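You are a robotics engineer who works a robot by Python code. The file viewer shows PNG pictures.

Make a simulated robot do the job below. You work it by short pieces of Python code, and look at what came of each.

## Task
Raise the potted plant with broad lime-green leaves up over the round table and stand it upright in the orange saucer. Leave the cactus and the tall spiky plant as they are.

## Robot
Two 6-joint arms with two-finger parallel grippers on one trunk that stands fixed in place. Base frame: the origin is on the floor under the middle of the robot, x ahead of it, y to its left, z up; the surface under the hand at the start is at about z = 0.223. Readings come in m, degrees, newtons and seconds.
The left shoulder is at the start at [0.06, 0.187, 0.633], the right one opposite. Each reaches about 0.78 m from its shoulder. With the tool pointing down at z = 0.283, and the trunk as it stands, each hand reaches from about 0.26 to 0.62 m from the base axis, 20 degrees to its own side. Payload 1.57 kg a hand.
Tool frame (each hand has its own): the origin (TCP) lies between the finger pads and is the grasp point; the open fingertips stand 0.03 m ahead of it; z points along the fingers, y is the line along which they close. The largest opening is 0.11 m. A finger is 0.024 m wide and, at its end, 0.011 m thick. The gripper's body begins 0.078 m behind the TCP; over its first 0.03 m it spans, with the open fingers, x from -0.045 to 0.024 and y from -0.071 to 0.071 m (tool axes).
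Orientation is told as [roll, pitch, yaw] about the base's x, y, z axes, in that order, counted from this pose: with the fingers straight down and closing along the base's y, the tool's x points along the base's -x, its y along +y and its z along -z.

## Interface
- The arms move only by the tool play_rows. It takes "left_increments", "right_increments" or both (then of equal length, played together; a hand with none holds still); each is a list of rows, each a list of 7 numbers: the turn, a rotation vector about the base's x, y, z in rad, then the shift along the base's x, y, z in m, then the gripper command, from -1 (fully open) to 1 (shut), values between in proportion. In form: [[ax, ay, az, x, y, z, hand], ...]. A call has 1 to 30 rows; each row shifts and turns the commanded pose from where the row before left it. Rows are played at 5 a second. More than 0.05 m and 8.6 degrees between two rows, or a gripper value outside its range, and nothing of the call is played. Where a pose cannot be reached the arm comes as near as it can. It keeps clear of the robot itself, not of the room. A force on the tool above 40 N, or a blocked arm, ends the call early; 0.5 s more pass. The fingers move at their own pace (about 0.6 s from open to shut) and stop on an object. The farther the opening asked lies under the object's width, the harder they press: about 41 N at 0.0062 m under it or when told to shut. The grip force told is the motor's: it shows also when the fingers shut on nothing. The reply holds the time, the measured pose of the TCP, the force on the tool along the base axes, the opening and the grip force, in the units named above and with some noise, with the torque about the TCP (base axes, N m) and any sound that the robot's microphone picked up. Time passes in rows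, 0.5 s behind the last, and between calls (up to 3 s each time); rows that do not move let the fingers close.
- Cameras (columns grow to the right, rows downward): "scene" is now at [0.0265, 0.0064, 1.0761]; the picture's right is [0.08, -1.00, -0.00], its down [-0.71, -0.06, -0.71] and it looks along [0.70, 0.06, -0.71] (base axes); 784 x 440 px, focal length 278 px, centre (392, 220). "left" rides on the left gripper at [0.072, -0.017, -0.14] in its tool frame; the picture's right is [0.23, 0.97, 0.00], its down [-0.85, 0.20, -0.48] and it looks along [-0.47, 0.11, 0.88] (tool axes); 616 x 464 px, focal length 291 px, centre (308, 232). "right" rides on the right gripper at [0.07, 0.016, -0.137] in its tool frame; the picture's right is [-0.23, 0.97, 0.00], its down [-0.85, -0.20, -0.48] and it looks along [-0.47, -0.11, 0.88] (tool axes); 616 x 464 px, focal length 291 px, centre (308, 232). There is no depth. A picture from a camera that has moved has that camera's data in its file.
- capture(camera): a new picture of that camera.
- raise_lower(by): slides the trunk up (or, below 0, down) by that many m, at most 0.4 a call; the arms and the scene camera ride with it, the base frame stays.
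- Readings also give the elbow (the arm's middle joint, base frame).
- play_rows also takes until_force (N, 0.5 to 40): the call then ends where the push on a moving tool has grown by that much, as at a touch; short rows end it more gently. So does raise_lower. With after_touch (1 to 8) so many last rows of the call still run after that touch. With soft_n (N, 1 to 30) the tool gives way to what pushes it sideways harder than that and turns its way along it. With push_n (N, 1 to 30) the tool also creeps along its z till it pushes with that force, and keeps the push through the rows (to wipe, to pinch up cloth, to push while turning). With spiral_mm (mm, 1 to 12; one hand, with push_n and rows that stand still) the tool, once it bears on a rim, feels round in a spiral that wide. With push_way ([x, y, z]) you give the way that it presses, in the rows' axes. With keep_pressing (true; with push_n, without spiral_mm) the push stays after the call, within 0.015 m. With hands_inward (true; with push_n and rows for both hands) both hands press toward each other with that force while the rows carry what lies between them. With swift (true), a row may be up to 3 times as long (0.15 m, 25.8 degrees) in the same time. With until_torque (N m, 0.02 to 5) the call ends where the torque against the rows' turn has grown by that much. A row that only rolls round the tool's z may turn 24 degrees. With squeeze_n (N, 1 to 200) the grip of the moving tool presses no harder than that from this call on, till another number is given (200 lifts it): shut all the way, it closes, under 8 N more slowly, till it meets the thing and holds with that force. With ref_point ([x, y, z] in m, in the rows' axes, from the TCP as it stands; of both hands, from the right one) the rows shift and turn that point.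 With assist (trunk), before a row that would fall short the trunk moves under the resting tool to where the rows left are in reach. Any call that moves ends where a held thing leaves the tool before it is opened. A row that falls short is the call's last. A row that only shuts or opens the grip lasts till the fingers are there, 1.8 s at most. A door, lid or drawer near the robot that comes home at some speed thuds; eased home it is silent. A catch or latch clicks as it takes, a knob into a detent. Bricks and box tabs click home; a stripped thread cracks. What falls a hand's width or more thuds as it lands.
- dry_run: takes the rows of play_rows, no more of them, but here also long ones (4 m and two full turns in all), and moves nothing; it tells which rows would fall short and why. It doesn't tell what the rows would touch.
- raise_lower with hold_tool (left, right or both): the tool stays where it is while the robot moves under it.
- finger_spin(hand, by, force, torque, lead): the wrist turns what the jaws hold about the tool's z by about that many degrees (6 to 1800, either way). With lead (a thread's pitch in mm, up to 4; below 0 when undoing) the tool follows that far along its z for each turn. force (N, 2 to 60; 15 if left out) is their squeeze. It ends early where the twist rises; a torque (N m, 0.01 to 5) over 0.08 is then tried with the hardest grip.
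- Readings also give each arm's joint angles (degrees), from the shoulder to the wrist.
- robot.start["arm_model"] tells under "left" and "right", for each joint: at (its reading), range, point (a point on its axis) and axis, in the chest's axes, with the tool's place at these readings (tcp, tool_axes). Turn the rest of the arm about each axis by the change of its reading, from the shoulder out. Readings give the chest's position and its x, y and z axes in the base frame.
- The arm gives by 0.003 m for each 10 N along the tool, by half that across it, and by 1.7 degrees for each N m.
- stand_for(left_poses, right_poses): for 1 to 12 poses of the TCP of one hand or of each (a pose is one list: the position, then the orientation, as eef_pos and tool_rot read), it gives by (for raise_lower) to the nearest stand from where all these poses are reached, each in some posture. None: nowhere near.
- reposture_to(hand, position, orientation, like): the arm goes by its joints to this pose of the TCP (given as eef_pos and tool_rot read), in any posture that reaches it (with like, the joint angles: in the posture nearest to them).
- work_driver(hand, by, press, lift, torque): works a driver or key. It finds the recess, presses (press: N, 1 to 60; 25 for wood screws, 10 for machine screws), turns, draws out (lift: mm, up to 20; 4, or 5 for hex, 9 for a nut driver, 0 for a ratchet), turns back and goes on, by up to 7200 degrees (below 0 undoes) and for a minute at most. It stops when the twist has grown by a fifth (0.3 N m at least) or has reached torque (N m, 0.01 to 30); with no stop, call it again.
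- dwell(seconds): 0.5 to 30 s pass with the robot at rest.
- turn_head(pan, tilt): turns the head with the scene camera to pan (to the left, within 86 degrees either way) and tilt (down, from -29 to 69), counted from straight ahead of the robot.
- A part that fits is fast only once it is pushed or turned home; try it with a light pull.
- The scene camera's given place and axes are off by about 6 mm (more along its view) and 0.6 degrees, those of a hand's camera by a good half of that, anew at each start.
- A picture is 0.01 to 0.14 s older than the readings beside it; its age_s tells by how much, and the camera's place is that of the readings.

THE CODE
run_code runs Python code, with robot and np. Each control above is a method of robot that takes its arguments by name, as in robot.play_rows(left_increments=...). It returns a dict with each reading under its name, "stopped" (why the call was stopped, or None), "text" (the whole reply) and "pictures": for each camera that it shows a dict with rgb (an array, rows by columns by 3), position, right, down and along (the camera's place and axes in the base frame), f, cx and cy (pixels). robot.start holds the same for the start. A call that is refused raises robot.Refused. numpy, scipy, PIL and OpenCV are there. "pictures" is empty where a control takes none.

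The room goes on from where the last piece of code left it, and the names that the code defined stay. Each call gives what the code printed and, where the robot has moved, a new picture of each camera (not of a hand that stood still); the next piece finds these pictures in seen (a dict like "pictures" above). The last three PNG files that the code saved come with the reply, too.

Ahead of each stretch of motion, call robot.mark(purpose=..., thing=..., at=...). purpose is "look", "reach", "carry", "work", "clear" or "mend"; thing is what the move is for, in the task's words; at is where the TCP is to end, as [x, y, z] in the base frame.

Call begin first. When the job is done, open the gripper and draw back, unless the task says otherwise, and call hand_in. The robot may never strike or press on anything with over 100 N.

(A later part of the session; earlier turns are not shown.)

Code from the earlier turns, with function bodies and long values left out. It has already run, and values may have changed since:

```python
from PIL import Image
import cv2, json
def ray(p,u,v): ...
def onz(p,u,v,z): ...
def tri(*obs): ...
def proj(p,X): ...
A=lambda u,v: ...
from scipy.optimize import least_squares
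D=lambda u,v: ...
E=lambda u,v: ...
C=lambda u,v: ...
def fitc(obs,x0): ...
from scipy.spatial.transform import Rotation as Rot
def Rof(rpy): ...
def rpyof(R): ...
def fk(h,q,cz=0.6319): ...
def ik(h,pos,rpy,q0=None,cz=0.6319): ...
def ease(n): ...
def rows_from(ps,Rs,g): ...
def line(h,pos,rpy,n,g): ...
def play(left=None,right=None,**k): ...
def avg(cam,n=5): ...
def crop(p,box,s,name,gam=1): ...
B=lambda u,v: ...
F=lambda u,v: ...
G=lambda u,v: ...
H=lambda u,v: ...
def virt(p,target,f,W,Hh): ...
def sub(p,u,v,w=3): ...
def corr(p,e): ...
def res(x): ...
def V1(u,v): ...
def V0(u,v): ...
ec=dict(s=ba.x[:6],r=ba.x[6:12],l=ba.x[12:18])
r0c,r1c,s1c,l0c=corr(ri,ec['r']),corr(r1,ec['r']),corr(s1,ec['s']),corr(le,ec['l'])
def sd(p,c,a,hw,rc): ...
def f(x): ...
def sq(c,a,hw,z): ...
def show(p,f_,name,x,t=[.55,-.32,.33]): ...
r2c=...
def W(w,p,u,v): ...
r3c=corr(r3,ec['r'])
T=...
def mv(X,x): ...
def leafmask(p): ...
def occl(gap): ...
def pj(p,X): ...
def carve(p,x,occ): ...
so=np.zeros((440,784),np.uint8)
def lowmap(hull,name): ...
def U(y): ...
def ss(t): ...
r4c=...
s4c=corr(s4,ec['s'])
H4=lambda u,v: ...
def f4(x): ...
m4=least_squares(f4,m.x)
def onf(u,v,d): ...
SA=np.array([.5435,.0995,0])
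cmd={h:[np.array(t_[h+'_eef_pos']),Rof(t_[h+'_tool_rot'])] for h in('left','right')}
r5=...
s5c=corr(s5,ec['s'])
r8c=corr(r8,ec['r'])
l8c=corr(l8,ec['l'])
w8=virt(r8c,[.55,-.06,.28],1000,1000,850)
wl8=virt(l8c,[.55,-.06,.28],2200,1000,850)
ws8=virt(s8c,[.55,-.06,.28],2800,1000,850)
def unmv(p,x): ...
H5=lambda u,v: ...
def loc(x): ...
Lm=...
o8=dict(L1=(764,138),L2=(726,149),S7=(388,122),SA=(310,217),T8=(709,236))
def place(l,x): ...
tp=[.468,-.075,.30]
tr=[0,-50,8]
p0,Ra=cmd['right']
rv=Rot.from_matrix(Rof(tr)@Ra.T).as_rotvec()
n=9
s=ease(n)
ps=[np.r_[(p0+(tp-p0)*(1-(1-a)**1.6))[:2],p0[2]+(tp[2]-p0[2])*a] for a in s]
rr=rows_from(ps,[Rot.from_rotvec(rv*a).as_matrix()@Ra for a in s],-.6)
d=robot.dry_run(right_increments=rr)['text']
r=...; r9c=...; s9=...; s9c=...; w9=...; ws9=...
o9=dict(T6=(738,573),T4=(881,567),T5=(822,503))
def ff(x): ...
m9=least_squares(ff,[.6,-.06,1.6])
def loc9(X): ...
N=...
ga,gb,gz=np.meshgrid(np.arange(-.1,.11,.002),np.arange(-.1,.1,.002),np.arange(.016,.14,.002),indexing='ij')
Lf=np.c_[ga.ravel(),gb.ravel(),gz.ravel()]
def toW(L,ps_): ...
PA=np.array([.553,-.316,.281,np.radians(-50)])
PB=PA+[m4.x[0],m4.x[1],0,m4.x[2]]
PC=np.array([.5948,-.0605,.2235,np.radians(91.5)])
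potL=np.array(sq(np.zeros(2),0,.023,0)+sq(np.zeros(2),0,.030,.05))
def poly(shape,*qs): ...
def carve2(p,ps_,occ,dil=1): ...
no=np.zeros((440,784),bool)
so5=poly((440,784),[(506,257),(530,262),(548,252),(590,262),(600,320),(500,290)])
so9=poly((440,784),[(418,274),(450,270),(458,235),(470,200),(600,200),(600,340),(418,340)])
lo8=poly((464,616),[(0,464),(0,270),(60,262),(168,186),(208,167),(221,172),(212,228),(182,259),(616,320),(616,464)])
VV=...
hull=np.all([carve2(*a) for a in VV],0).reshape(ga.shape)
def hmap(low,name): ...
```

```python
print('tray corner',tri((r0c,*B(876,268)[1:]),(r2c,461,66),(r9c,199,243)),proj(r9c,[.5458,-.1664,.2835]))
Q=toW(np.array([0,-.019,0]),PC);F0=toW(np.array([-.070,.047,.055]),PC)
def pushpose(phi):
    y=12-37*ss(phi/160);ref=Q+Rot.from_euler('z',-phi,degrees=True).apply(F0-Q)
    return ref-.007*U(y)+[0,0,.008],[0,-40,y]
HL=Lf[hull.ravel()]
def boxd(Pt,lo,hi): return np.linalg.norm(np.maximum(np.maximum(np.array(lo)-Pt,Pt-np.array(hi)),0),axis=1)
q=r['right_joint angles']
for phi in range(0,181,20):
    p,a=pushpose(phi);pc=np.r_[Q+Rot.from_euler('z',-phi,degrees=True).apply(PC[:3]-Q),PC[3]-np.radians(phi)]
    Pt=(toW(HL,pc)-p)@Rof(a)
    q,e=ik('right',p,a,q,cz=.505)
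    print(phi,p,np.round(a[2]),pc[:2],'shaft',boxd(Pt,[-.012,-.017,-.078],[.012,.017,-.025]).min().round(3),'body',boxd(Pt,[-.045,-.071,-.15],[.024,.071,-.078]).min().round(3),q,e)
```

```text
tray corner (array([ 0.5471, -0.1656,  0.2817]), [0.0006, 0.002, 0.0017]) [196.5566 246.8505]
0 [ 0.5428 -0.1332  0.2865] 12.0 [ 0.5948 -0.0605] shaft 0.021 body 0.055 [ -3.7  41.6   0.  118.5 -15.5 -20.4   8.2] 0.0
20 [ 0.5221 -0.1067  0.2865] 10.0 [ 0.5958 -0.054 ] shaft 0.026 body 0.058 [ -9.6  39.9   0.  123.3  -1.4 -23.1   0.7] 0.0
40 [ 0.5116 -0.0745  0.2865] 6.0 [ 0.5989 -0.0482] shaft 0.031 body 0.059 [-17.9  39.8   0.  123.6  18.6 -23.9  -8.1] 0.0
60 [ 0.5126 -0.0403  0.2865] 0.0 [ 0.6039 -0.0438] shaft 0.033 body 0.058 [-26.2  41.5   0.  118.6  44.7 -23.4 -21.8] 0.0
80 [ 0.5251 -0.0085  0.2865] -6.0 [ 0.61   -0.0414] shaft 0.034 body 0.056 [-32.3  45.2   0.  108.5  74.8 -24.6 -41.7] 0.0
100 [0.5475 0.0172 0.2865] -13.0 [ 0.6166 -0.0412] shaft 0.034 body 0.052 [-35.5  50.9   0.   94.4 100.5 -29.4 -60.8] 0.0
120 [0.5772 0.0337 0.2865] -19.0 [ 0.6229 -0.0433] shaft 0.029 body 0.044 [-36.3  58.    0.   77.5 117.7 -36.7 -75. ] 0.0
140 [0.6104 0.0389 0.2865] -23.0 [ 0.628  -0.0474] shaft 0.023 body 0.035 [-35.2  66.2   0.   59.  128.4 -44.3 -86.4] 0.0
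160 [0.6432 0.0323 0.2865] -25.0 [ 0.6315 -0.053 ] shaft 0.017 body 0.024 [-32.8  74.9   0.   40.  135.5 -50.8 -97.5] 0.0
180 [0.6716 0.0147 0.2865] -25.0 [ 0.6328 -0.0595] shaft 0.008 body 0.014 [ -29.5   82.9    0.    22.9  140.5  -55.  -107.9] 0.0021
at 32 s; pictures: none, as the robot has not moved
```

```python
p0,Ra=cmd['right'];p3,a3=pushpose(0);p3=p3+[0,-.005,0]
p1=np.array([.465,-.125,.298]);p2=np.array([.50,-.148,.29]);n=10;s=ease(n);rv=Rot.from_matrix(Rof(a3)@Ra.T).as_rotvec()
ps=[(1-a)**3*p0+3*a*(1-a)**2*p1+3*a*a*(1-a)*p2+a**3*p3 for a in s];Rs=[Rot.from_rotvec(rv*a).as_matrix()@Ra for a in s]
for a in ease(15)[1:]:
    p,o=pushpose(75*a);ps.append(p+np.array([0,-.005,0])*max(0,1-a*6));Rs.append(Rof(o))
rr=rows_from(ps,Rs,1)
d=robot.dry_run(right_increments=rr)['text'];print(d)
def showP(p,pc,f_,name,gam=.6):
    v=virt(p,pc[:3]+[0,0,.05],f_,1000,850);im=(255*(v['rgb']/255)**gam).astype(np.uint8).copy();X=toW(potL,pc)
    I=lambda x:tuple(map(int,proj(v,x)))
    for k in range(4):
        for i,j in((k,(k+1)%4),(4+k,4+(k+1)%4),(k,k+4)): cv2.line(im,I(X[i]),I(X[j]),(255,0,0),1)
    for k,l in TL.items(): cv2.circle(im,I(toW(l,pc)),4,(255,0,255),1);cv2.putText(im,k,I(toW(l,pc)),0,.5,(255,0,255),1)
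    Image.fromarray(im).save(name);return v
TL={k:loc(x) for k,x in T.items()};TL.update({k:Rot.from_rotvec([0,0,-PC[3]]).apply(N[k][0]-PC[:3]) for k in('A','B','C','D','E','G','Y','T4')});TL['T8']=loc(Lm['T8'][0]);TL['L1']=loc(Lm['L1'][0])
def expect(phi): return np.r_[Q+Rot.from_euler('z',-phi,degrees=True).apply(PC[:3]-Q),PC[3]-np.radians(phi)]
if d.startswith('every'):
    robot.mark(purpose='mend',thing='potted plant with broad lime-green leaves',at=list(map(float,ps[-1])))
    r=play(right=rr,squeeze_n=200)
    rA=corr(avg('right',3),ec['r']);sA=corr(avg('scene',3),ec['s'])
    wA=showP(rA,expect(75),1000,'a.png');wsA=showP(sA,expect(75),3000,'b.png')
```

```text
every row is in reach
time: 36.9
left_eef_pos: [0.4293, 0.2795, 0.4813]
left_tool_rot: [0.0, -19.9, -40.1]
left_wrist_force: [0.1, -0.3, -1.2]
left_ft_torque: [0.02, 0.01, 0.03]
left_finger_gap: 0.1099
left_grasp_force: 0.1
left_joint angles: [25.5, 12.3, 0.0, 100.4, 21.0, 60.4, -75.0]
left_elbow: [0.1449, 0.2271, 0.7784]
right_eef_pos: [0.5207, -0.017, 0.2853]
right_tool_rot: [-0.2, -39.8, -4.5]
right_wrist_force: [-0.6, 0.2, -0.8]
right_ft_torque: [0.0, 0.0, -0.01]
right_finger_gap: 0.0
right_grasp_force: 32.0
right_joint angles: [-31.0, 43.9, 0.0, 111.7, 67.2, -23.9, -36.7]
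right_elbow: [0.2497, -0.073, 0.6866]
right joints allow a turn about the tool's z of: [210.0, -130.0]
trunk travel left (down, up): [-0.033, 0.957]
chest position: [0.001, 0.0001, 0.5049]
chest axes: [[1.0, 0.0, -0.0012], [0.0, 1.0, -0.0009], [0.0012, 0.0009, 1.0]]
head pan, tilt: [4.6, 45.1]
at 37 s; pictures: scene, right, a.png, b.png
```

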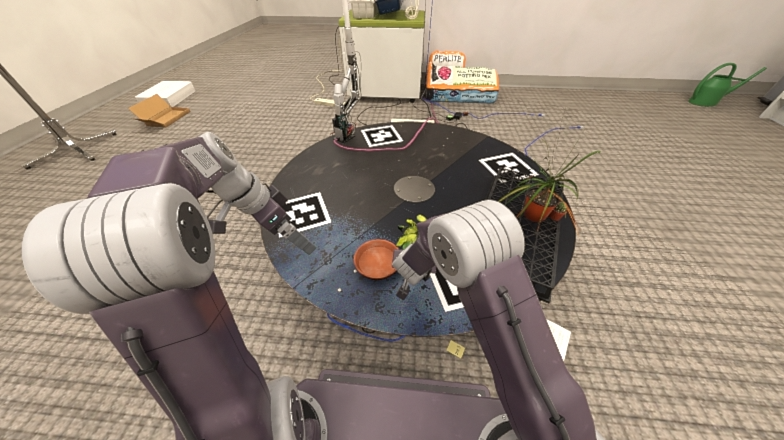

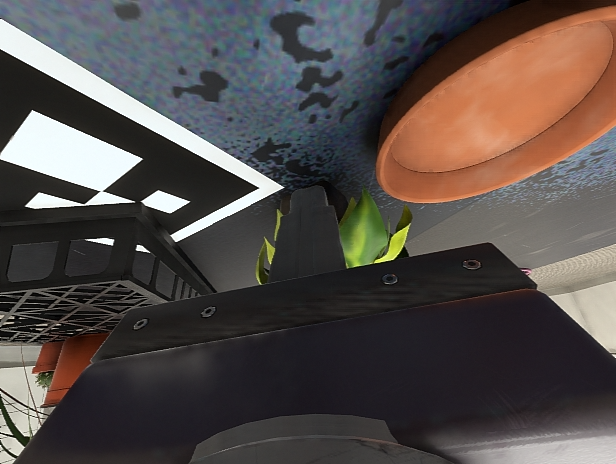

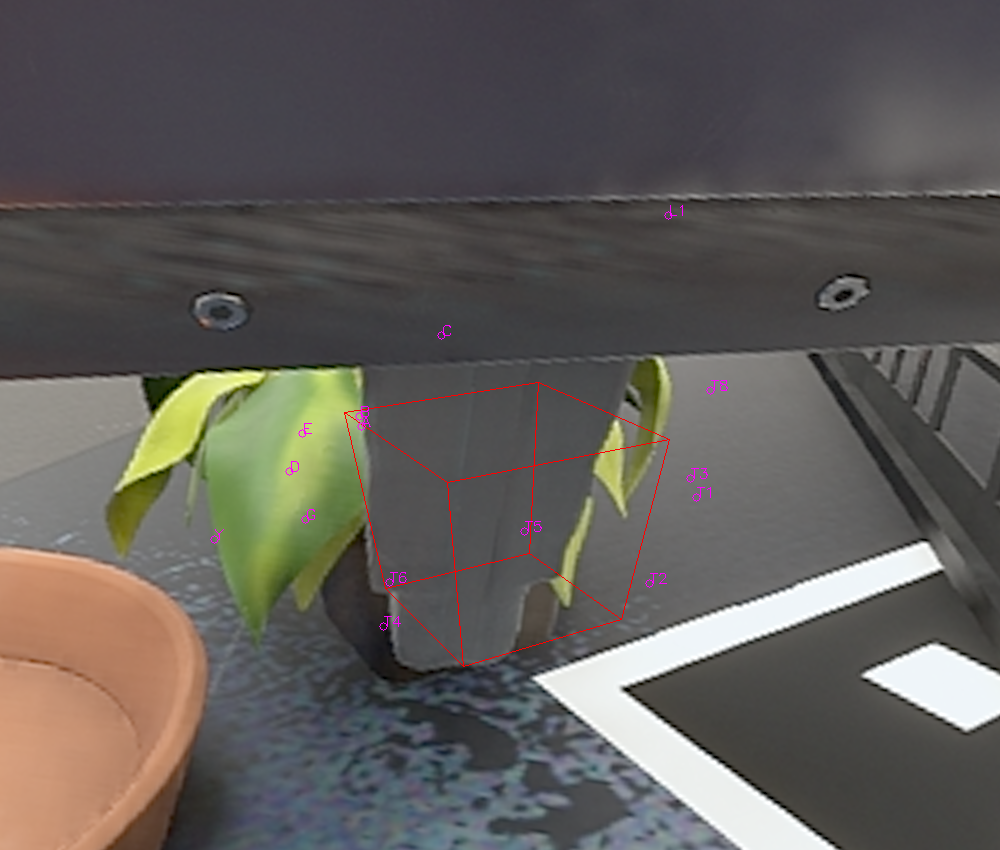

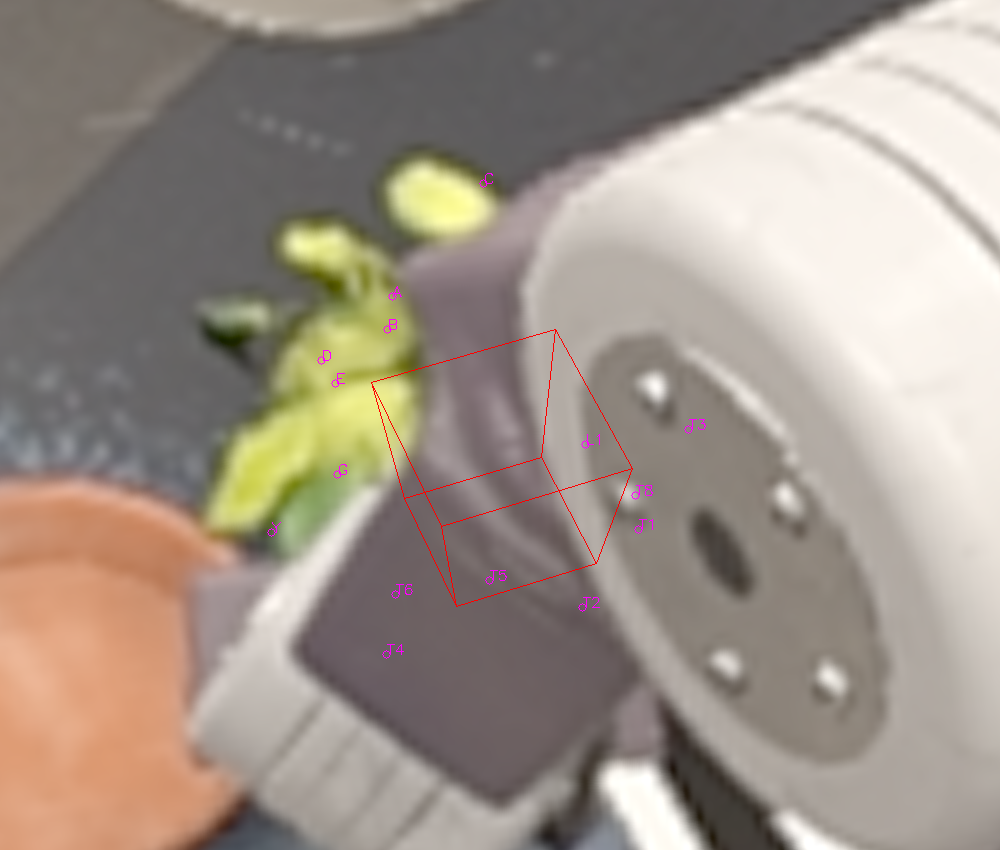

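```python
def fitP(obs,x0):
    ff=lambda x:np.concatenate([(proj(w,toW(TL[k] if isinstance(k,str) else np.array(k),np.r_[x[:2],.2235,x[2]]))-uv)*1000/w['f'] for w,k,uv in obs])
    o=least_squares(ff,[x0[0],x0[1],x0[3]]);print(o.x,np.degrees(o.x[2]),o.fun.round());return np.r_[o.x[:2],.2235,o.x[2]]
PD=fitP([(wA,'T4',(258,643)),(wA,'T6',(303,610)),(wA,'Y',(123,557)),(wA,'T2',(568,606)),(wA,'T1',(625,516))],expect(75))
wA=showP(rA,PD,1000,'a.png');wsA=showP(sA,PD,3000,'b.png')
def toL(X,pc): return Rot.from_rotvec([0,0,-pc[3]]).apply(X-pc[:3])
print(toL(np.array(r['right_eef_pos']),PD))
Pt=(toW(HL,PD)-r['right_eef_pos'])@Rof(r['right_tool_rot']);dd=np.minimum(boxd(Pt,[-.012,-.016,-.078],[.012,.016,.012]),boxd(Pt,[-.012,-.011,0],[.012,.011,.03]))
print((dd<.001).sum(),HL[dd<.001][::12])
Image.fromarray(np.hstack([np.array(crop(p,(340,225,420,295),7,'c.png')) for p in(s9,sA)])).save('c.png')
```

```text
[ 0.6028 -0.0242  0.2448] 14.026670522604112 [  8.   8. -11.  -8.   0.  -5.  -1.   2.   3.   0.]
[-0.078   0.0269  0.0618]
14 [[-0.054  0.022  0.05 ]
 [-0.048  0.026  0.046]]
at 37 s; pictures: a.png, b.png, c.png
```

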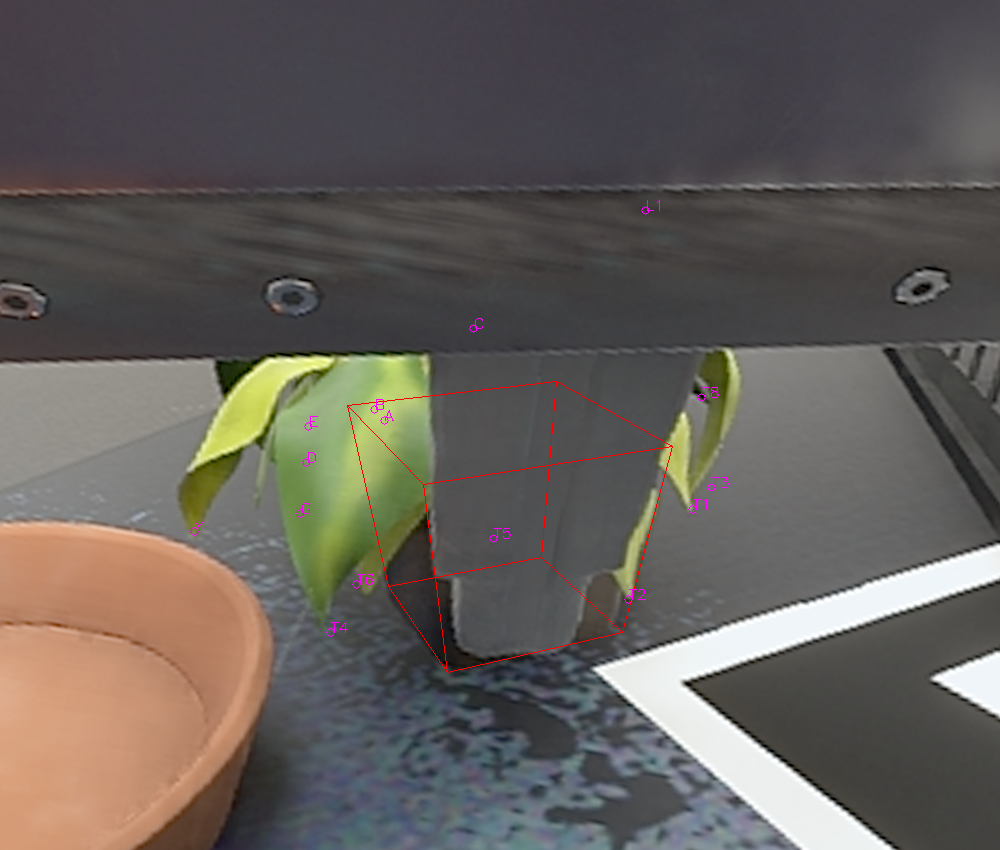

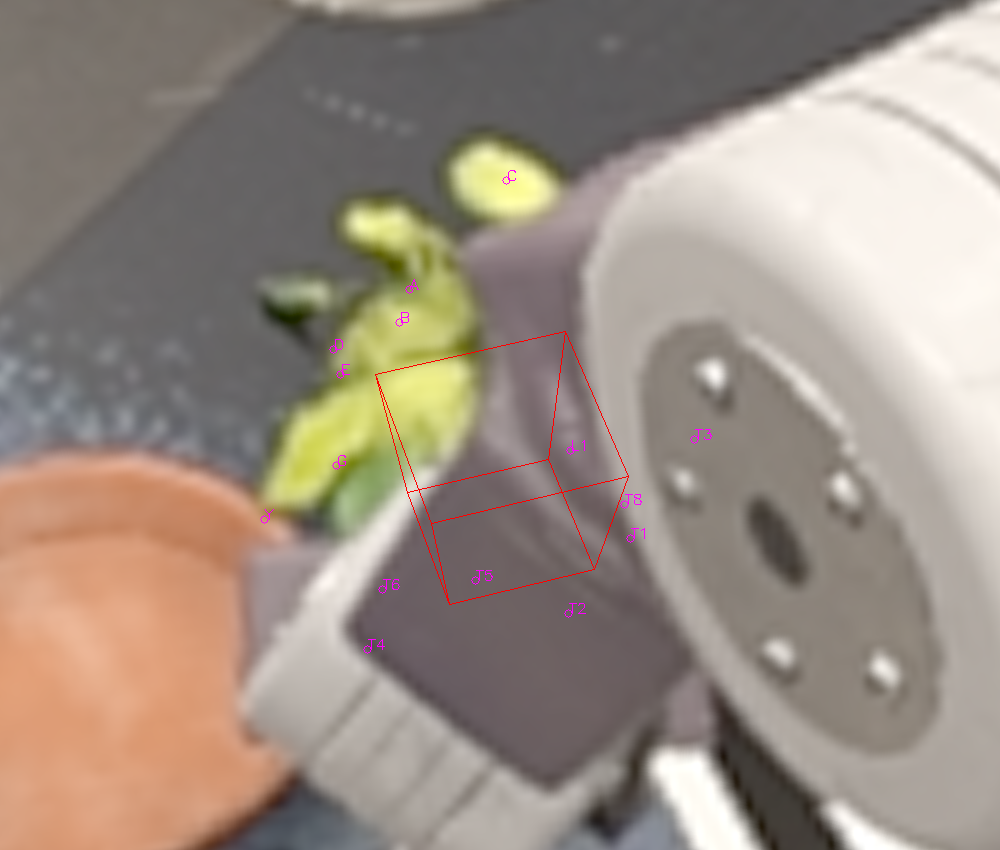

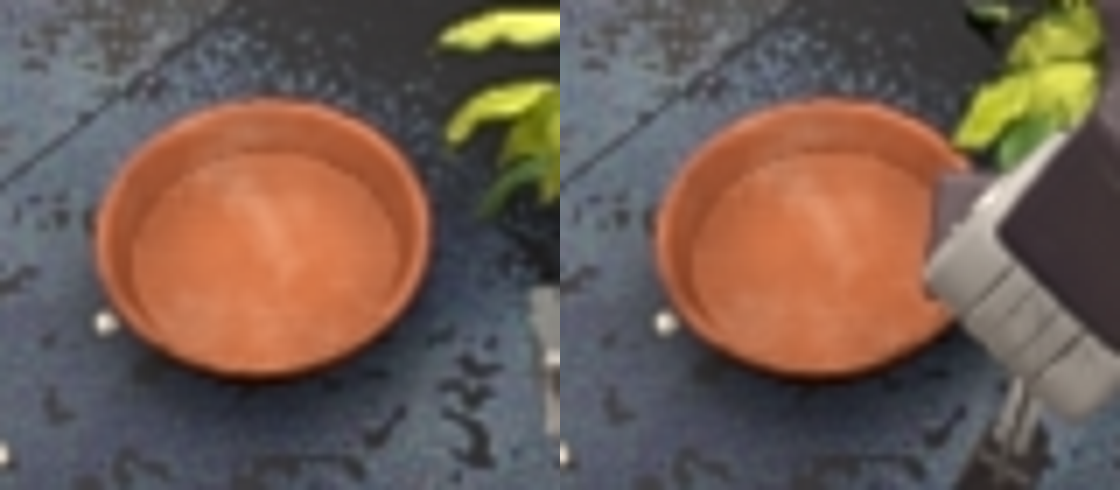

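```python
Q2=toW(np.array([0,-.025,0]),PD);F2=toW(np.array([-.079,.051,.052]),PD)
def pushpose2(phi):
    y=-6-16*ss(phi/88);ref=Q2+Rot.from_euler('z',-phi,degrees=True).apply(F2-Q2)
    return np.r_[(ref-.010*U(y))[:2],.289],[0,-40-3*ss(phi/88),y]
def expect2(phi): return np.r_[Q2+Rot.from_euler('z',-phi,degrees=True).apply(PD[:3]-Q2),PD[3]-np.radians(phi)]
q=r['right_joint angles']
for phi in (0,20,40,60,75,88,95):
    p,a=pushpose2(phi);pc=expect2(phi);Pt=(toW(HL,pc)-p)@Rof(a);q,e=ik('right',p,a,q,cz=.505)
    print(phi,p,np.round(a[2]),pc[:2],'tip',boxd(Pt,[-.012,-.011,0],[.012,.011,.03]).min().round(3),'shaft',boxd(Pt,[-.012,-.017,-.078],[.012,.017,-.025]).min().round(3),'body',boxd(Pt,[-.045,-.071,-.15],[.024,.071,-.078]).min().round(3),q,e)
```

```text
0 [0.5039 0.0072 0.289 ] -6.0 [ 0.6028 -0.0242] tip 0.0 shaft 0.044 body 0.069 [-36.   43.8   0.  111.3  75.7 -26.3 -39.5] 0.0
20 [0.5283 0.0368 0.289 ] -8.0 [ 0.6115 -0.0236] tip 0.0 shaft 0.045 body 0.062 [-38.1  48.7   0.   99.2  93.1 -27.9 -55. ] 0.0
40 [0.5614 0.0567 0.289 ] -13.0 [ 0.6198 -0.026 ] tip 0.0 shaft 0.039 body 0.052 [-38.9  55.7   0.   83.3 109.8 -33.4 -69.5] 0.0
60 [0.5991 0.0643 0.289 ] -18.0 [ 0.6269 -0.0311] tip 0.0 shaft 0.033 body 0.043 [-38.2  64.4   0.   64.2 121.8 -41.2 -81.5] 0.0
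75 [0.6277 0.0611 0.289 ] -21.0 [ 0.6308 -0.0363] tip 0.0 shaft 0.028 body 0.034 [-36.6  71.7   0.   48.3 128.4 -47.  -90.1] 0.0
88 [0.6509 0.0522 0.289 ] -22.0 [ 0.6329 -0.0415] tip 0.0 shaft 0.023 body 0.025 [-34.5  78.3   0.   33.9 133.3 -51.3 -98.5] 0.0
95 [0.6623 0.0453 0.289 ] -22.0 [ 0.6336 -0.0445] tip 0.0 shaft 0.02 body 0.021 [ -33.2   82.5    0.    25.   136.1  -53.8 -103.9] 0.0
at 37 s; pictures: none, as the robot has not moved
```

```python
p0,Ra=cmd['right'];p3,a3=pushpose2(0)
ps=[p0,np.array([.514,-.016,.287]),np.array([.505,-.012,.288]),np.array([.501,-.003,.289]),p3]
Rs=[Ra,Ra,Rof([0,-40,-5]),Rof([0,-40,-5.5]),Rof(a3)]
for t in np.linspace(0,1,17)[1:]:
    p,o=pushpose2(88*(.5*t+.5*np.sin(t*np.pi/2)));ps.append(p);Rs.append(Rof(o))
rr=rows_from(ps,Rs,1)
d=robot.dry_run(right_increments=rr)['text'];print(d)
if d.startswith('every'):
    robot.mark(purpose='mend',thing='potted plant with broad lime-green leaves',at=list(map(float,ps[-1])))
    r=play(right=rr)
    rB=corr(avg('right',3),ec['r']);sB=corr(avg('scene',3),ec['s'])
    wB=showP(rB,expect2(88),900,'a.png');wsB=showP(sB,expect2(88),3000,'b.png')
```

```text
every row is in reach
time: 41.5
left_eef_pos: [0.4292, 0.2796, 0.4814]
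left_tool_rot: [0.0, -19.9, -40.1]
left_wrist_force: [0.4, -0.2, 0.3]
left_ft_torque: [-0.01, 0.04, 0.02]
left_finger_gap: 0.1099
left_grasp_force: 0.1
left_joint angles: [25.5, 12.2, 0.0, 100.5, 21.0, 60.4, -75.0]
left_elbow: [0.144, 0.2281, 0.7782]
right_eef_pos: [0.6517, 0.052, 0.2882]
right_tool_rot: [-0.1, -43.0, -21.9]
right_wrist_force: [0.2, 0.2, 0.2]
right_ft_torque: [0.0, 0.03, -0.02]
right_finger_gap: 0.0
right_grasp_force: 31.8
right_joint angles: [-34.6, 77.2, 0.0, 36.1, 132.4, -50.7, -97.2]
right_elbow: [0.2935, -0.025, 0.5374]
right joints allow a turn about the tool's z of: [270.0, -70.0]
trunk travel left (down, up): [-0.033, 0.957]
chest position: [0.0012, 0.0002, 0.5049]
chest axes: [[1.0, 0.0, -0.0015], [0.0, 1.0, -0.0012], [0.0015, 0.0012, 1.0]]
head pan, tilt: [4.6, 45.1]
at 42 s; pictures: scene, right, a.png, b.png
```

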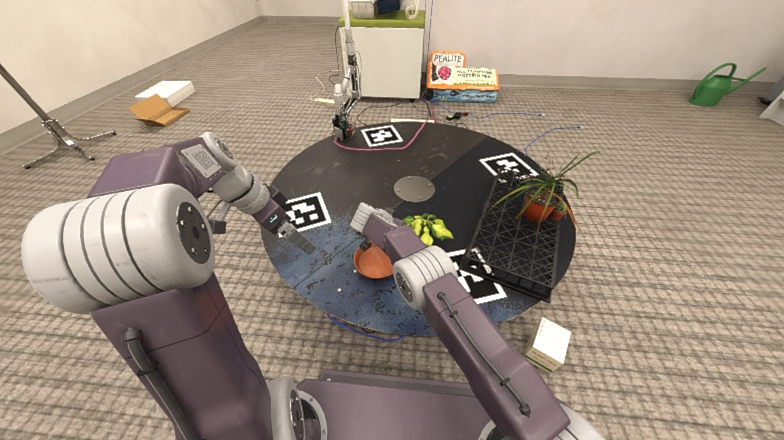

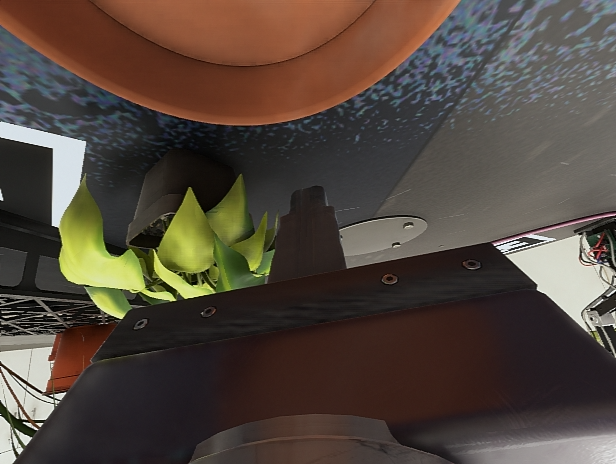

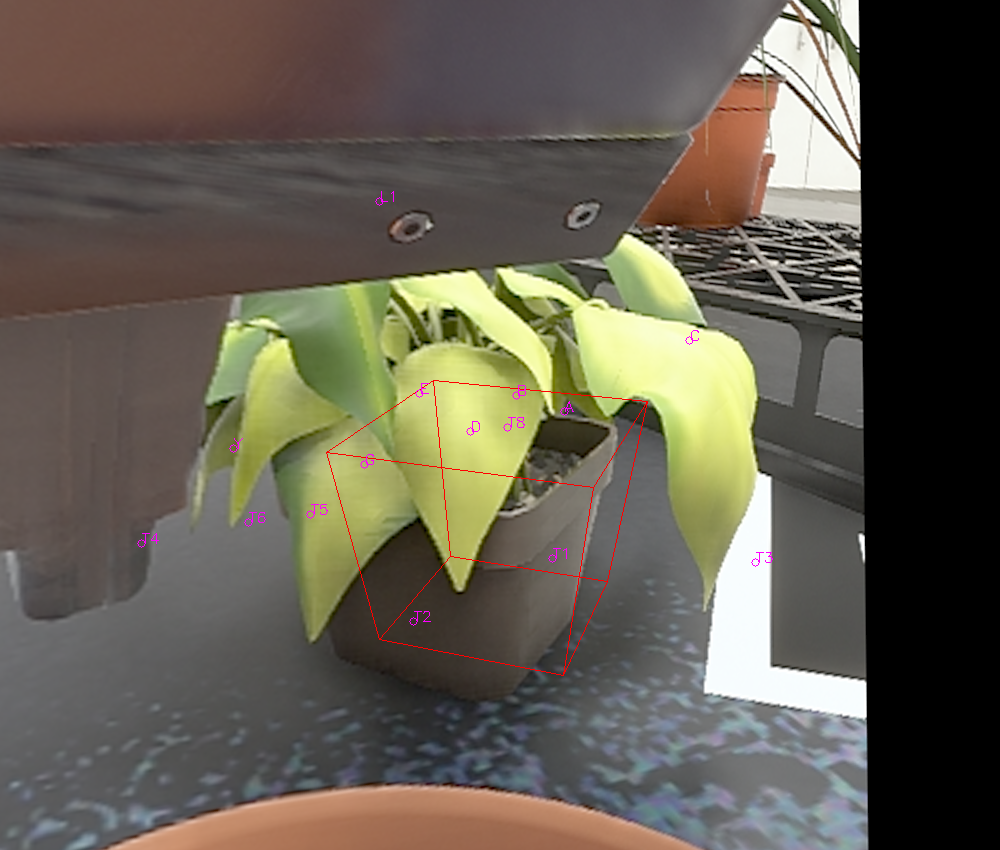

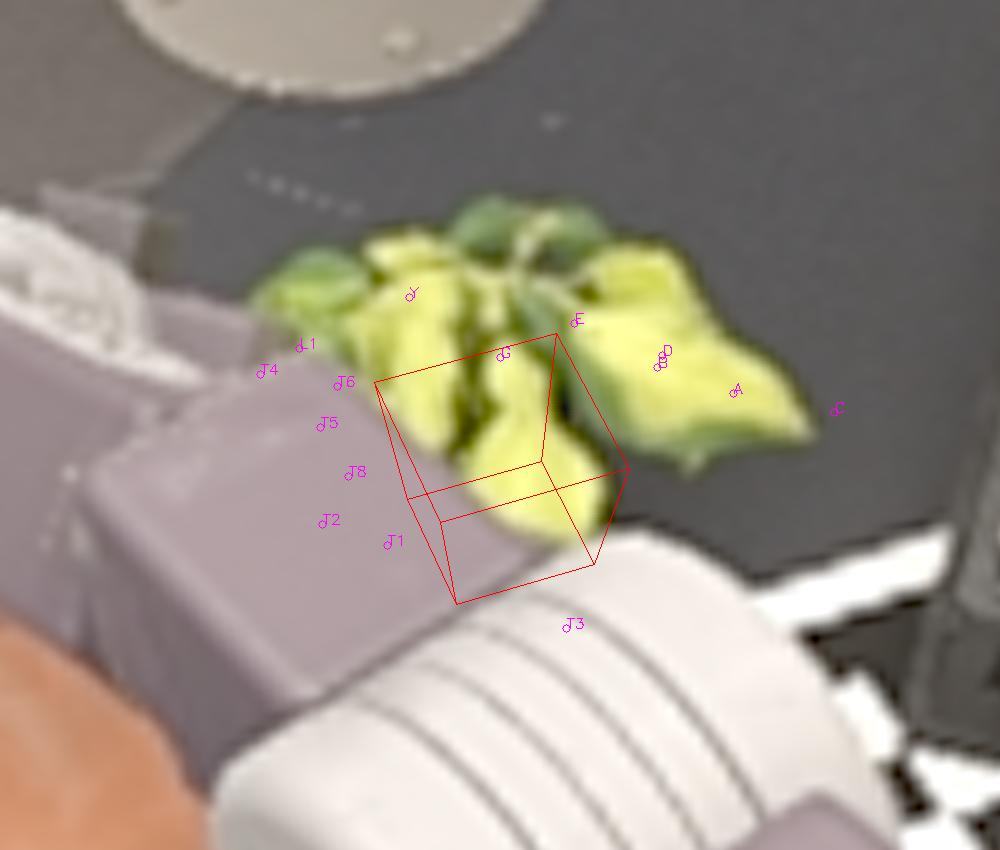

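```python
TL['T3']=np.array([-.0022,-.0616,.023])
PE=fitP([(wB,'T2',(312,643)),(wB,'T1',(460,593)),(wB,'T5',(233,528)),(wB,'T3',(706,610)),(wB,'T6',(193,528)),(wsB,'C',(820,438))],expect2(88))
wB=showP(rB,PE,900,'a.png')
yE=np.degrees(PE[3])+90;CE=np.r_[PE[:2],0];print('saucer fw,lat',(SA-CE)@U(yE),(SA-CE)@U(yE+90))
for cz in(.505,.475):
  for pit in(-62,-64,-66):
    q=[-25,55,0,115,30,-45,0];print(cz,pit)
    for p,y in[(CE-.06*U(yE)+[0,0,.256],yE),(CE-.023*U(yE)+[0,0,.249],yE),(SA-.015*U(30)+[0,0,.256],30),(SA-.015*U(15)+[0,0,.256],15)]:
        print('  ',p,*ik('right',p,[0,pit,y],q,cz=cz))
# size of the hand camera's housing, from the scene picture of the first grasp
v=virt(s5c,r5['position'],4000,700,700);im=(255*(v['rgb']/255)**.7).astype(np.uint8).copy()
for sx in(-1,1):
  for sy in(-1,1):
    for sz in(0,-.025): cv2.circle(im,tuple(map(int,proj(v,r5['position']+.0125*(sx*r5['right']+sy*r5['down'])+sz*r5['along']))),3,(255,0,0),-1)
Image.fromarray(im).save('b.png')
```

```text
[ 0.6354 -0.0275 -1.422 ] -81.47179581127587 [  1.   0.   0.  -7.  -5.  -4.   8.   0.  -3.  -1. -10.   1.]
saucer fw,lat -0.07205379489846216 0.13921230803825133
0.505 -62
   [ 0.5761 -0.0364  0.256 ] [-21.3  60.6   0.  112.6  13.8 -55.   -1.8] 0.0013
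   [ 0.6127 -0.0309  0.249 ] [-20.   64.3   0.  102.2  13.5 -48.7  -3.5] 0.0
   [0.5305 0.092  0.256 ] [-31.1  61.1   0.  111.2   1.1 -54.2  -0.1] 0.0
   [0.529  0.0956 0.256 ] [-40.9  61.9   0.  107.4  29.  -52.4  -5.8] 0.0
0.505 -64
   [ 0.5761 -0.0364  0.256 ] [-21.4  60.7   0.  112.1  14.1 -55.   -2. ] 0.0076
   [ 0.6127 -0.0309  0.249 ] [-20.2  65.5   0.  102.4  13.3 -52.1  -3. ] 0.0
   [0.5305 0.092  0.256 ] [-31.1  61.5   0.  110.8   1.1 -55.   -0.1] 0.0049
   [0.529  0.0956 0.256 ] [-41.1  62.9   0.  107.4  28.8 -55.   -5.2] 0.0013
0.505 -66
   [ 0.5761 -0.0364  0.256 ] [-21.5  60.9   0.  111.6  14.4 -55.   -2.2] 0.014
   [ 0.6127 -0.0309  0.249 ] [-20.3  66.6   0.  102.4  13.1 -55.   -2.7] 0.0006
   [0.5305 0.092  0.256 ] [-31.1  61.7   0.  110.3   1.2 -55.   -0.1] 0.0113
   [0.529  0.0956 0.256 ] [-41.3  63.1   0.  106.7  29.4 -55.   -5.6] 0.0076
0.475 -62
   [ 0.5761 -0.0364  0.256 ] [-21.3  55.    0.  115.7  14.2 -52.8  -2.6] 0.0
   [ 0.6127 -0.0309  0.249 ] [-20.   58.8   0.  105.2  14.1 -46.3  -4.3] 0.0
   [0.5305 0.092  0.256 ] [-31.1  55.3   0.  114.    1.2 -51.3  -0.2] 0.0
   [0.529  0.0956 0.256 ] [-40.9  56.3   0.  110.3  30.1 -50.   -7.6] 0.0
0.475 -64
   [ 0.5761 -0.0364  0.256 ] [-21.5  55.8   0.  115.7  14.2 -55.   -2.3] 0.0024
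   [ 0.6127 -0.0309  0.249 ] [-20.2  59.9   0.  105.6  13.7 -49.7  -3.8] 0.0
   [0.5305 0.092  0.256 ] [-31.1  56.5   0.  114.4   1.1 -54.9  -0.1] 0.0
   [0.529  0.0956 0.256 ] [-41.2  57.4   0.  110.5  29.6 -53.3  -6.5] 0.0
0.475 -66
   [ 0.5761 -0.0364  0.256 ] [-21.6  55.9   0.  115.2  14.4 -55.   -2.5] 0.0088
   [ 0.6127 -0.0309  0.249 ] [-20.3  61.1   0.  105.8  13.4 -53.1  -3.3] 0.0
   [0.5305 0.092  0.256 ] [-31.1  56.7   0.  113.9   1.2 -55.   -0.1] 0.0062
   [0.529  0.0956 0.256 ] [-41.4  58.2   0.  110.4  29.5 -55.   -6.2] 0.0031
at 42 s; pictures: a.png, b.png
```

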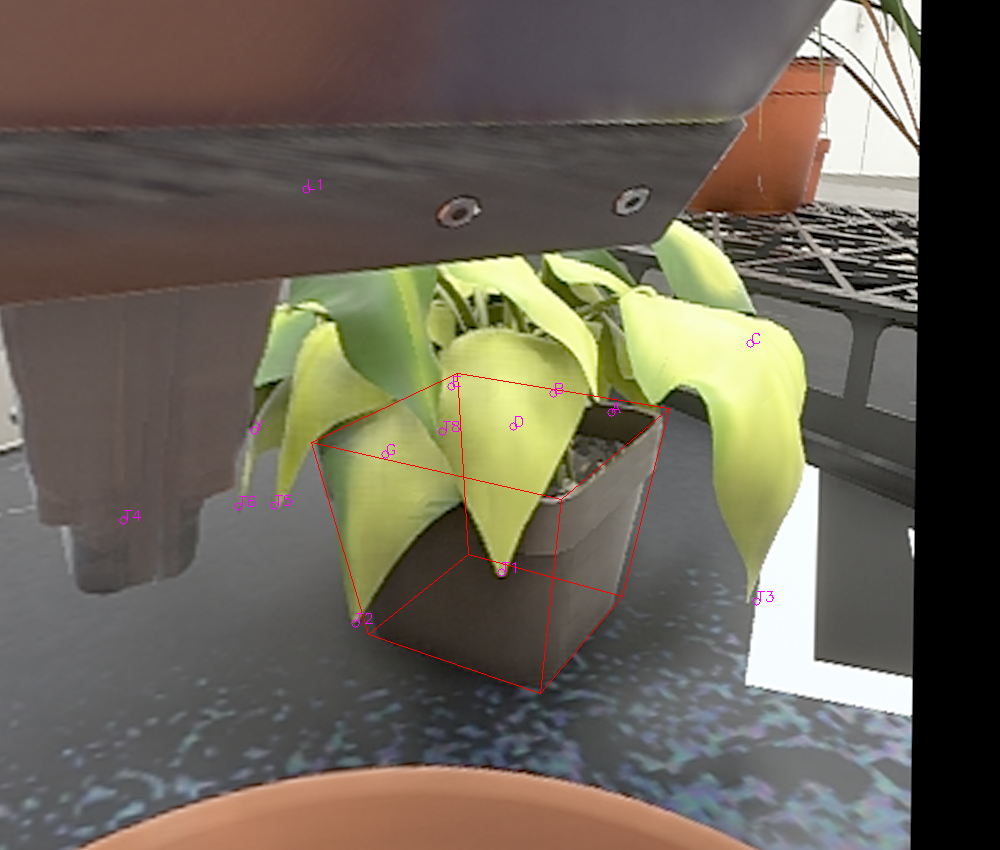

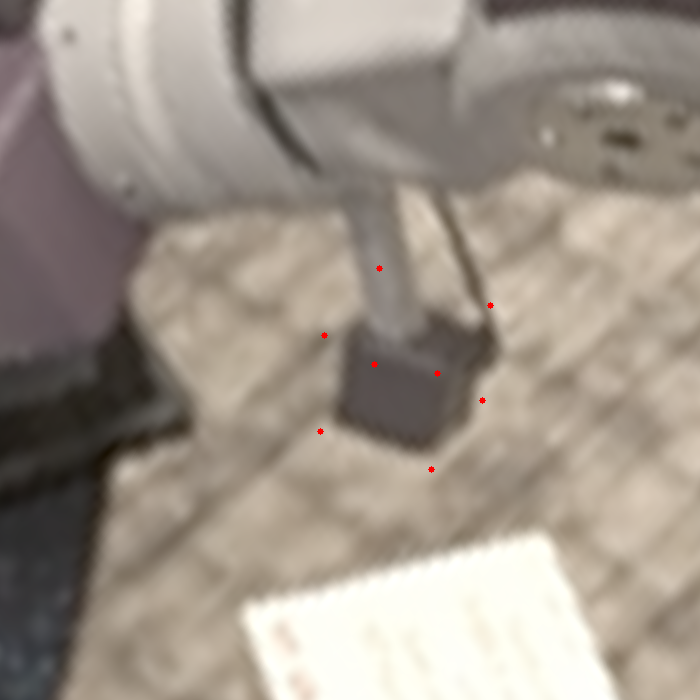

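```python
th=np.radians(np.arange(0,360,3));SR=np.concatenate([np.c_[SA[0]+k*np.cos(th),SA[1]+k*np.sin(th),0*th+.2505] for k in(.069,.0745)])
def handd(X,p,R,gap):
    Pt=(X-p)@R;Pa=Pt.copy();Pa[:,1]=np.abs(Pa[:,1])
    return min(boxd(Pa,[-.012,gap/2,-.078],[.012,gap/2+.017,.012]).min(),boxd(Pa,[-.012,gap/2,0],[.012,gap/2+.011,.03]).min(),boxd(Pt,[-.045,-.071,-.15],[.024,.071,-.078]).min(),np.linalg.norm(Pt-[.075,.016,-.145],axis=1).min()-.018)
p0=cmd['right'][0];p3=CE-.112*U(yE)+[0,0,.274];p1=np.array([.615,.11,.30]);p2=np.array([.495,.06,.31]);n=15;s=ease(n)
ps=[(1-a)**3*p0+3*a*(1-a)**2*p1+3*a*a*(1-a)*p2+a**3*p3 for a in s]
Rs=[Rof([0,-43-9*ss((a-.3)/.7),-22+(yE+22)*a]) for a in s];gs=1-1.4*ss((s-.4)/.6)
HW=toW(HL,PE)
cl=np.array([[handd(HW,p,R,.055*(1-g_)),handd(SR,p,R,.055*(1-g_))] for p,R,g_ in zip(ps,Rs,gs)]);print(cl.T)
rr=rows_from(ps,Rs,gs[1:]);d=robot.dry_run(right_increments=rr)['text'];print(d)
if d.startswith('every') and cl[3:].min()>.006:
    robot.mark(purpose='mend',thing='potted plant with broad lime-green leaves',at=list(map(float,ps[-1])))
    r=play(right=rr)
    rC=corr(avg('right',4),ec['r']);sC=corr(avg('scene',3),ec['s'])
    wC=showP(rC,PE,1500,'a.png');wsC=showP(sC,PE,3000,'b.png')
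```

```text
[[0.     0.0007 0.0051 0.0147 0.021  0.0222 0.0232 0.018  0.0173 0.0247
  0.0053 0.0047 0.0136 0.0226 0.0241 0.022 ]
 [0.0455 0.0444 0.0411 0.0356 0.0277 0.0182 0.0176 0.0214 0.0196 0.0171
  0.0218 0.0105 0.0045 0.0062 0.0143 0.0172]]
every row is in reach
at 42 s; pictures: scene
```

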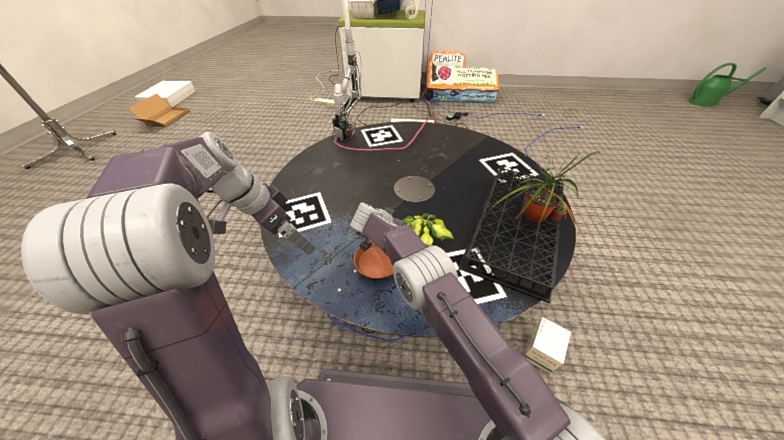

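```python
p3=CE-.116*U(yE)+[0,0,.279];p2=np.array([.478,.05,.325])
ps=[(1-a)**3*p0+3*a*(1-a)**2*p1+3*a*a*(1-a)*p2+a**3*p3 for a in s]
cl=np.array([[handd(HW,p,R,.055*(1-g_)),handd(SR,p,R,.055*(1-g_))] for p,R,g_ in zip(ps,Rs,gs)]);print(cl.T)
rr=rows_from(ps,Rs,gs[1:]);d=robot.dry_run(right_increments=rr)['text'];print(d)
if d.startswith('every') and cl[3:].min()>.008:
    robot.mark(purpose='mend',thing='potted plant with broad lime-green leaves',at=list(map(float,ps[-1])))
    r=play(right=rr)
    rC=corr(avg('right',4),ec['r']);sC=corr(avg('scene',3),ec['s'])
    wC=showP(rC,PE,1500,'a.png');wsC=showP(sC,PE,3000,'b.png')
```

```text
[[0.     0.0007 0.0051 0.0147 0.02   0.0203 0.0205 0.0165 0.0175 0.0248
  0.011  0.0137 0.0211 0.0252 0.0232 0.0211]
 [0.0455 0.0444 0.0411 0.0356 0.0277 0.0193 0.0214 0.0268 0.026  0.0253
  0.0251 0.0176 0.0118 0.0108 0.0166 0.0191]]
every row is in reach
time: 44.9
left_eef_pos: [0.4293, 0.2794, 0.4814]
left_tool_rot: [0.0, -19.9, -40.1]
left_wrist_force: [0.2, -0.3, -0.1]
left_ft_torque: [0.01, 0.03, -0.04]
left_finger_gap: 0.1099
left_grasp_force: 0.0
left_joint angles: [25.5, 12.3, 0.0, 100.4, 21.0, 60.4, -75.0]
left_elbow: [0.1432, 0.2274, 0.7763]
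right_eef_pos: [0.5206, -0.0448, 0.2796]
right_tool_rot: [-0.1, -51.9, 8.7]
right_wrist_force: [-0.1, -0.2, 0.3]
right_ft_torque: [0.02, 0.03, -0.03]
right_finger_gap: 0.0759
right_grasp_force: 0.1
right_joint angles: [-22.8, 47.1, 0.0, 126.3, 16.0, -45.5, -2.4]
right_elbow: [0.2743, -0.0943, 0.6759]
right joints allow a turn about the tool's z of: [170.0, -170.0]
trunk travel left (down, up): [-0.033, 0.957]
chest position: [0.001, 0.0, 0.5049]
chest axes: [[1.0, 0.0, -0.0012], [0.0, 1.0, -0.0007], [0.0012, 0.0007, 1.0]]
head pan, tilt: [4.6, 45.1]
at 45 s; pictures: scene, right, a.png, b.png
```

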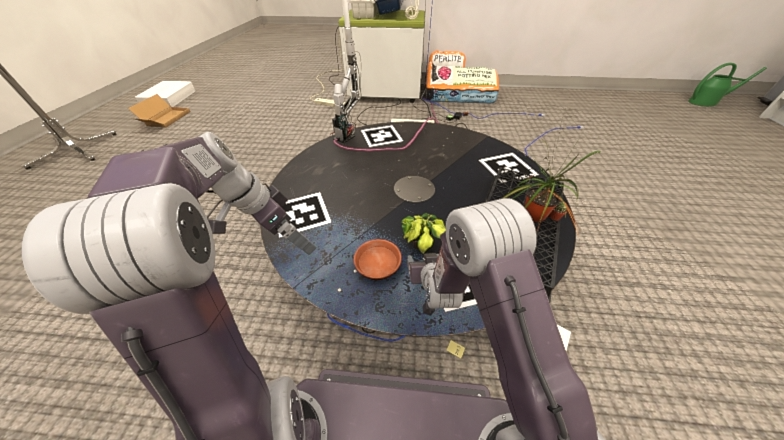

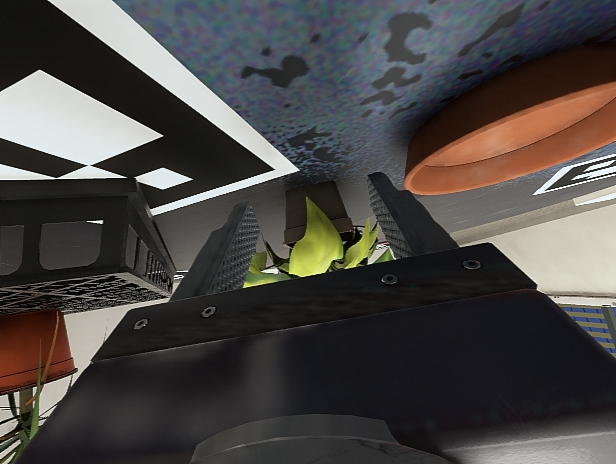

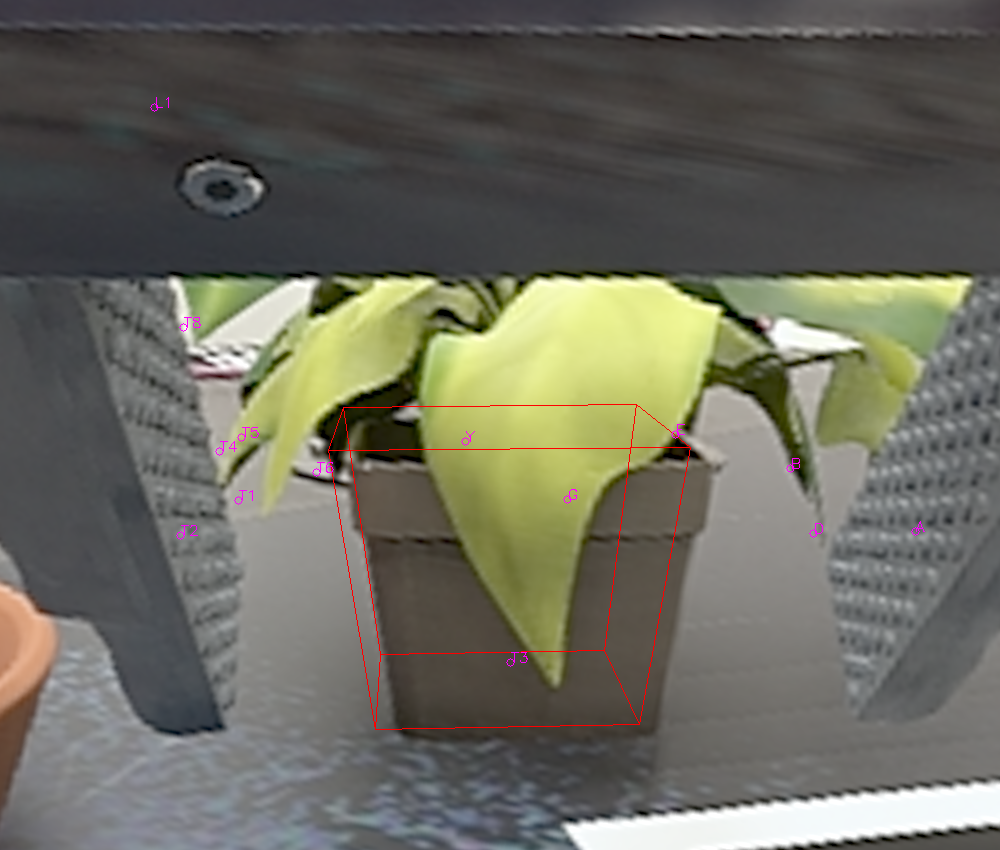

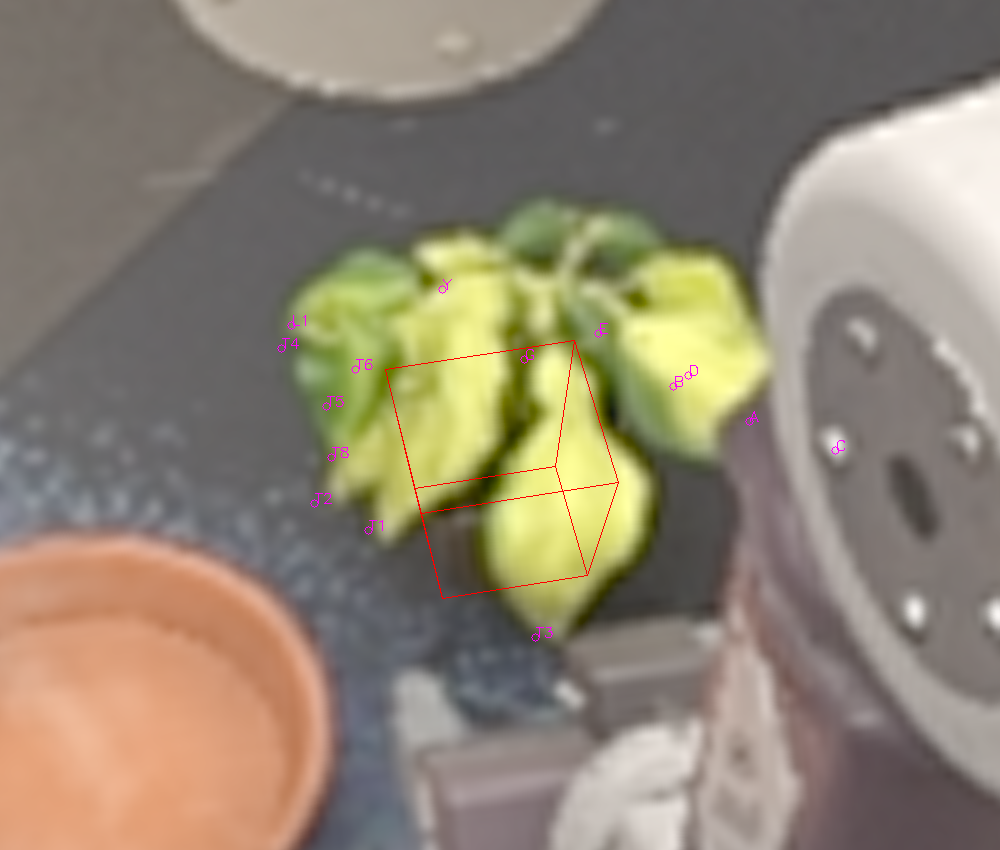

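```python
t1,e1=tri((wB,501,578),(wC,266,517));t3,e3=tri((wB,749,604),(wC,555,690));print(t1,e1,t3,e3)
print('scene check',proj(wsC,t1),proj(wsC,t3))
print('base -a side',[onz(wB,*a,.2235) for a in((378,640),(450,668),(510,688))],'base -b side',[onz(wB,*a,.2235) for a in((560,680),(615,608))],[onz(wC,*a,.2235) for a in((405,731),(650,731))])
d_=t3-t1;l_=TL['T3']-TL['T1'];ang=np.arctan2(d_[1],d_[0])-np.arctan2(l_[1],l_[0]);print('heading',np.degrees(ang)+90)
fw=U(yE);lf=U(yE+90)
def onf(u,v,d):
    o,dd=ray(wC,u,v);X=o+dd*((d-(o-CE)@fw)/(dd@fw));return np.array([(X-CE)@lf,X[2]])
print([onf(*a) for a in((351,463,-.026),(711,463,-.026),(355,533,-.026),(704,533,-.026),(364,545,-.025),(693,545,-.025),(396,725,-.02),(660,725,-.02))])
print('T1',(t1-CE)@fw,(t1-CE)@lf,'T3',(t3-CE)@fw,(t3-CE)@lf)
Rt=Rof(r['right_tool_rot']);pt=np.array(r['right_eef_pos'])
for s_ in(1,-1): print([proj(wC,pt+Rt@[x,s_*.038,.03]).round() for x in(-.012,0,.012)])
print('marker corner',tri((wB,691,685),(wC,563,823),(w9,456,679),(wA,594,666)))
```

```text
[0.6062 0.0098 0.261 ] [0.0003, 0.0003] [ 0.578  -0.0408  0.2414] [0.0001, 0.0001]
scene check [381.2755 530.1957] [555.2542 637.2594]
base -a side [array([ 0.6514, -0.0012,  0.2235]), array([ 0.6307, -0.0032,  0.2235]), array([ 0.6156, -0.0056,  0.2235])] base -b side [array([ 0.6087, -0.0146,  0.2235]), array([ 0.6146, -0.0478,  0.2235])] [array([ 0.6089, -0.0133,  0.2235]), array([ 0.6126, -0.0555,  0.2235])]
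heading 10.461894960971023
[array([0.0265, 0.2707]), array([-0.0342,  0.2701]), array([0.026 , 0.2588]), array([-0.0333,  0.2581]), array([0.0246, 0.2565]), array([-0.0316,  0.2558]), array([0.0195, 0.2232]), array([-0.0272,  0.2222])]
T1 -0.02334924275554842 0.04120594803769732 T3 -0.05874122474237951 -0.0046526128974631415
[array([244., 538.]), array([239., 625.]), array([234., 718.])]
[array([831., 530.]), array([845., 614.]), array([860., 705.])]
marker corner (array([ 0.5886, -0.0423,  0.2154]), [0.0015, 0.001, 0.0019, 0.0038])
at 45 s; pictures: none, as the robot has not moved
```

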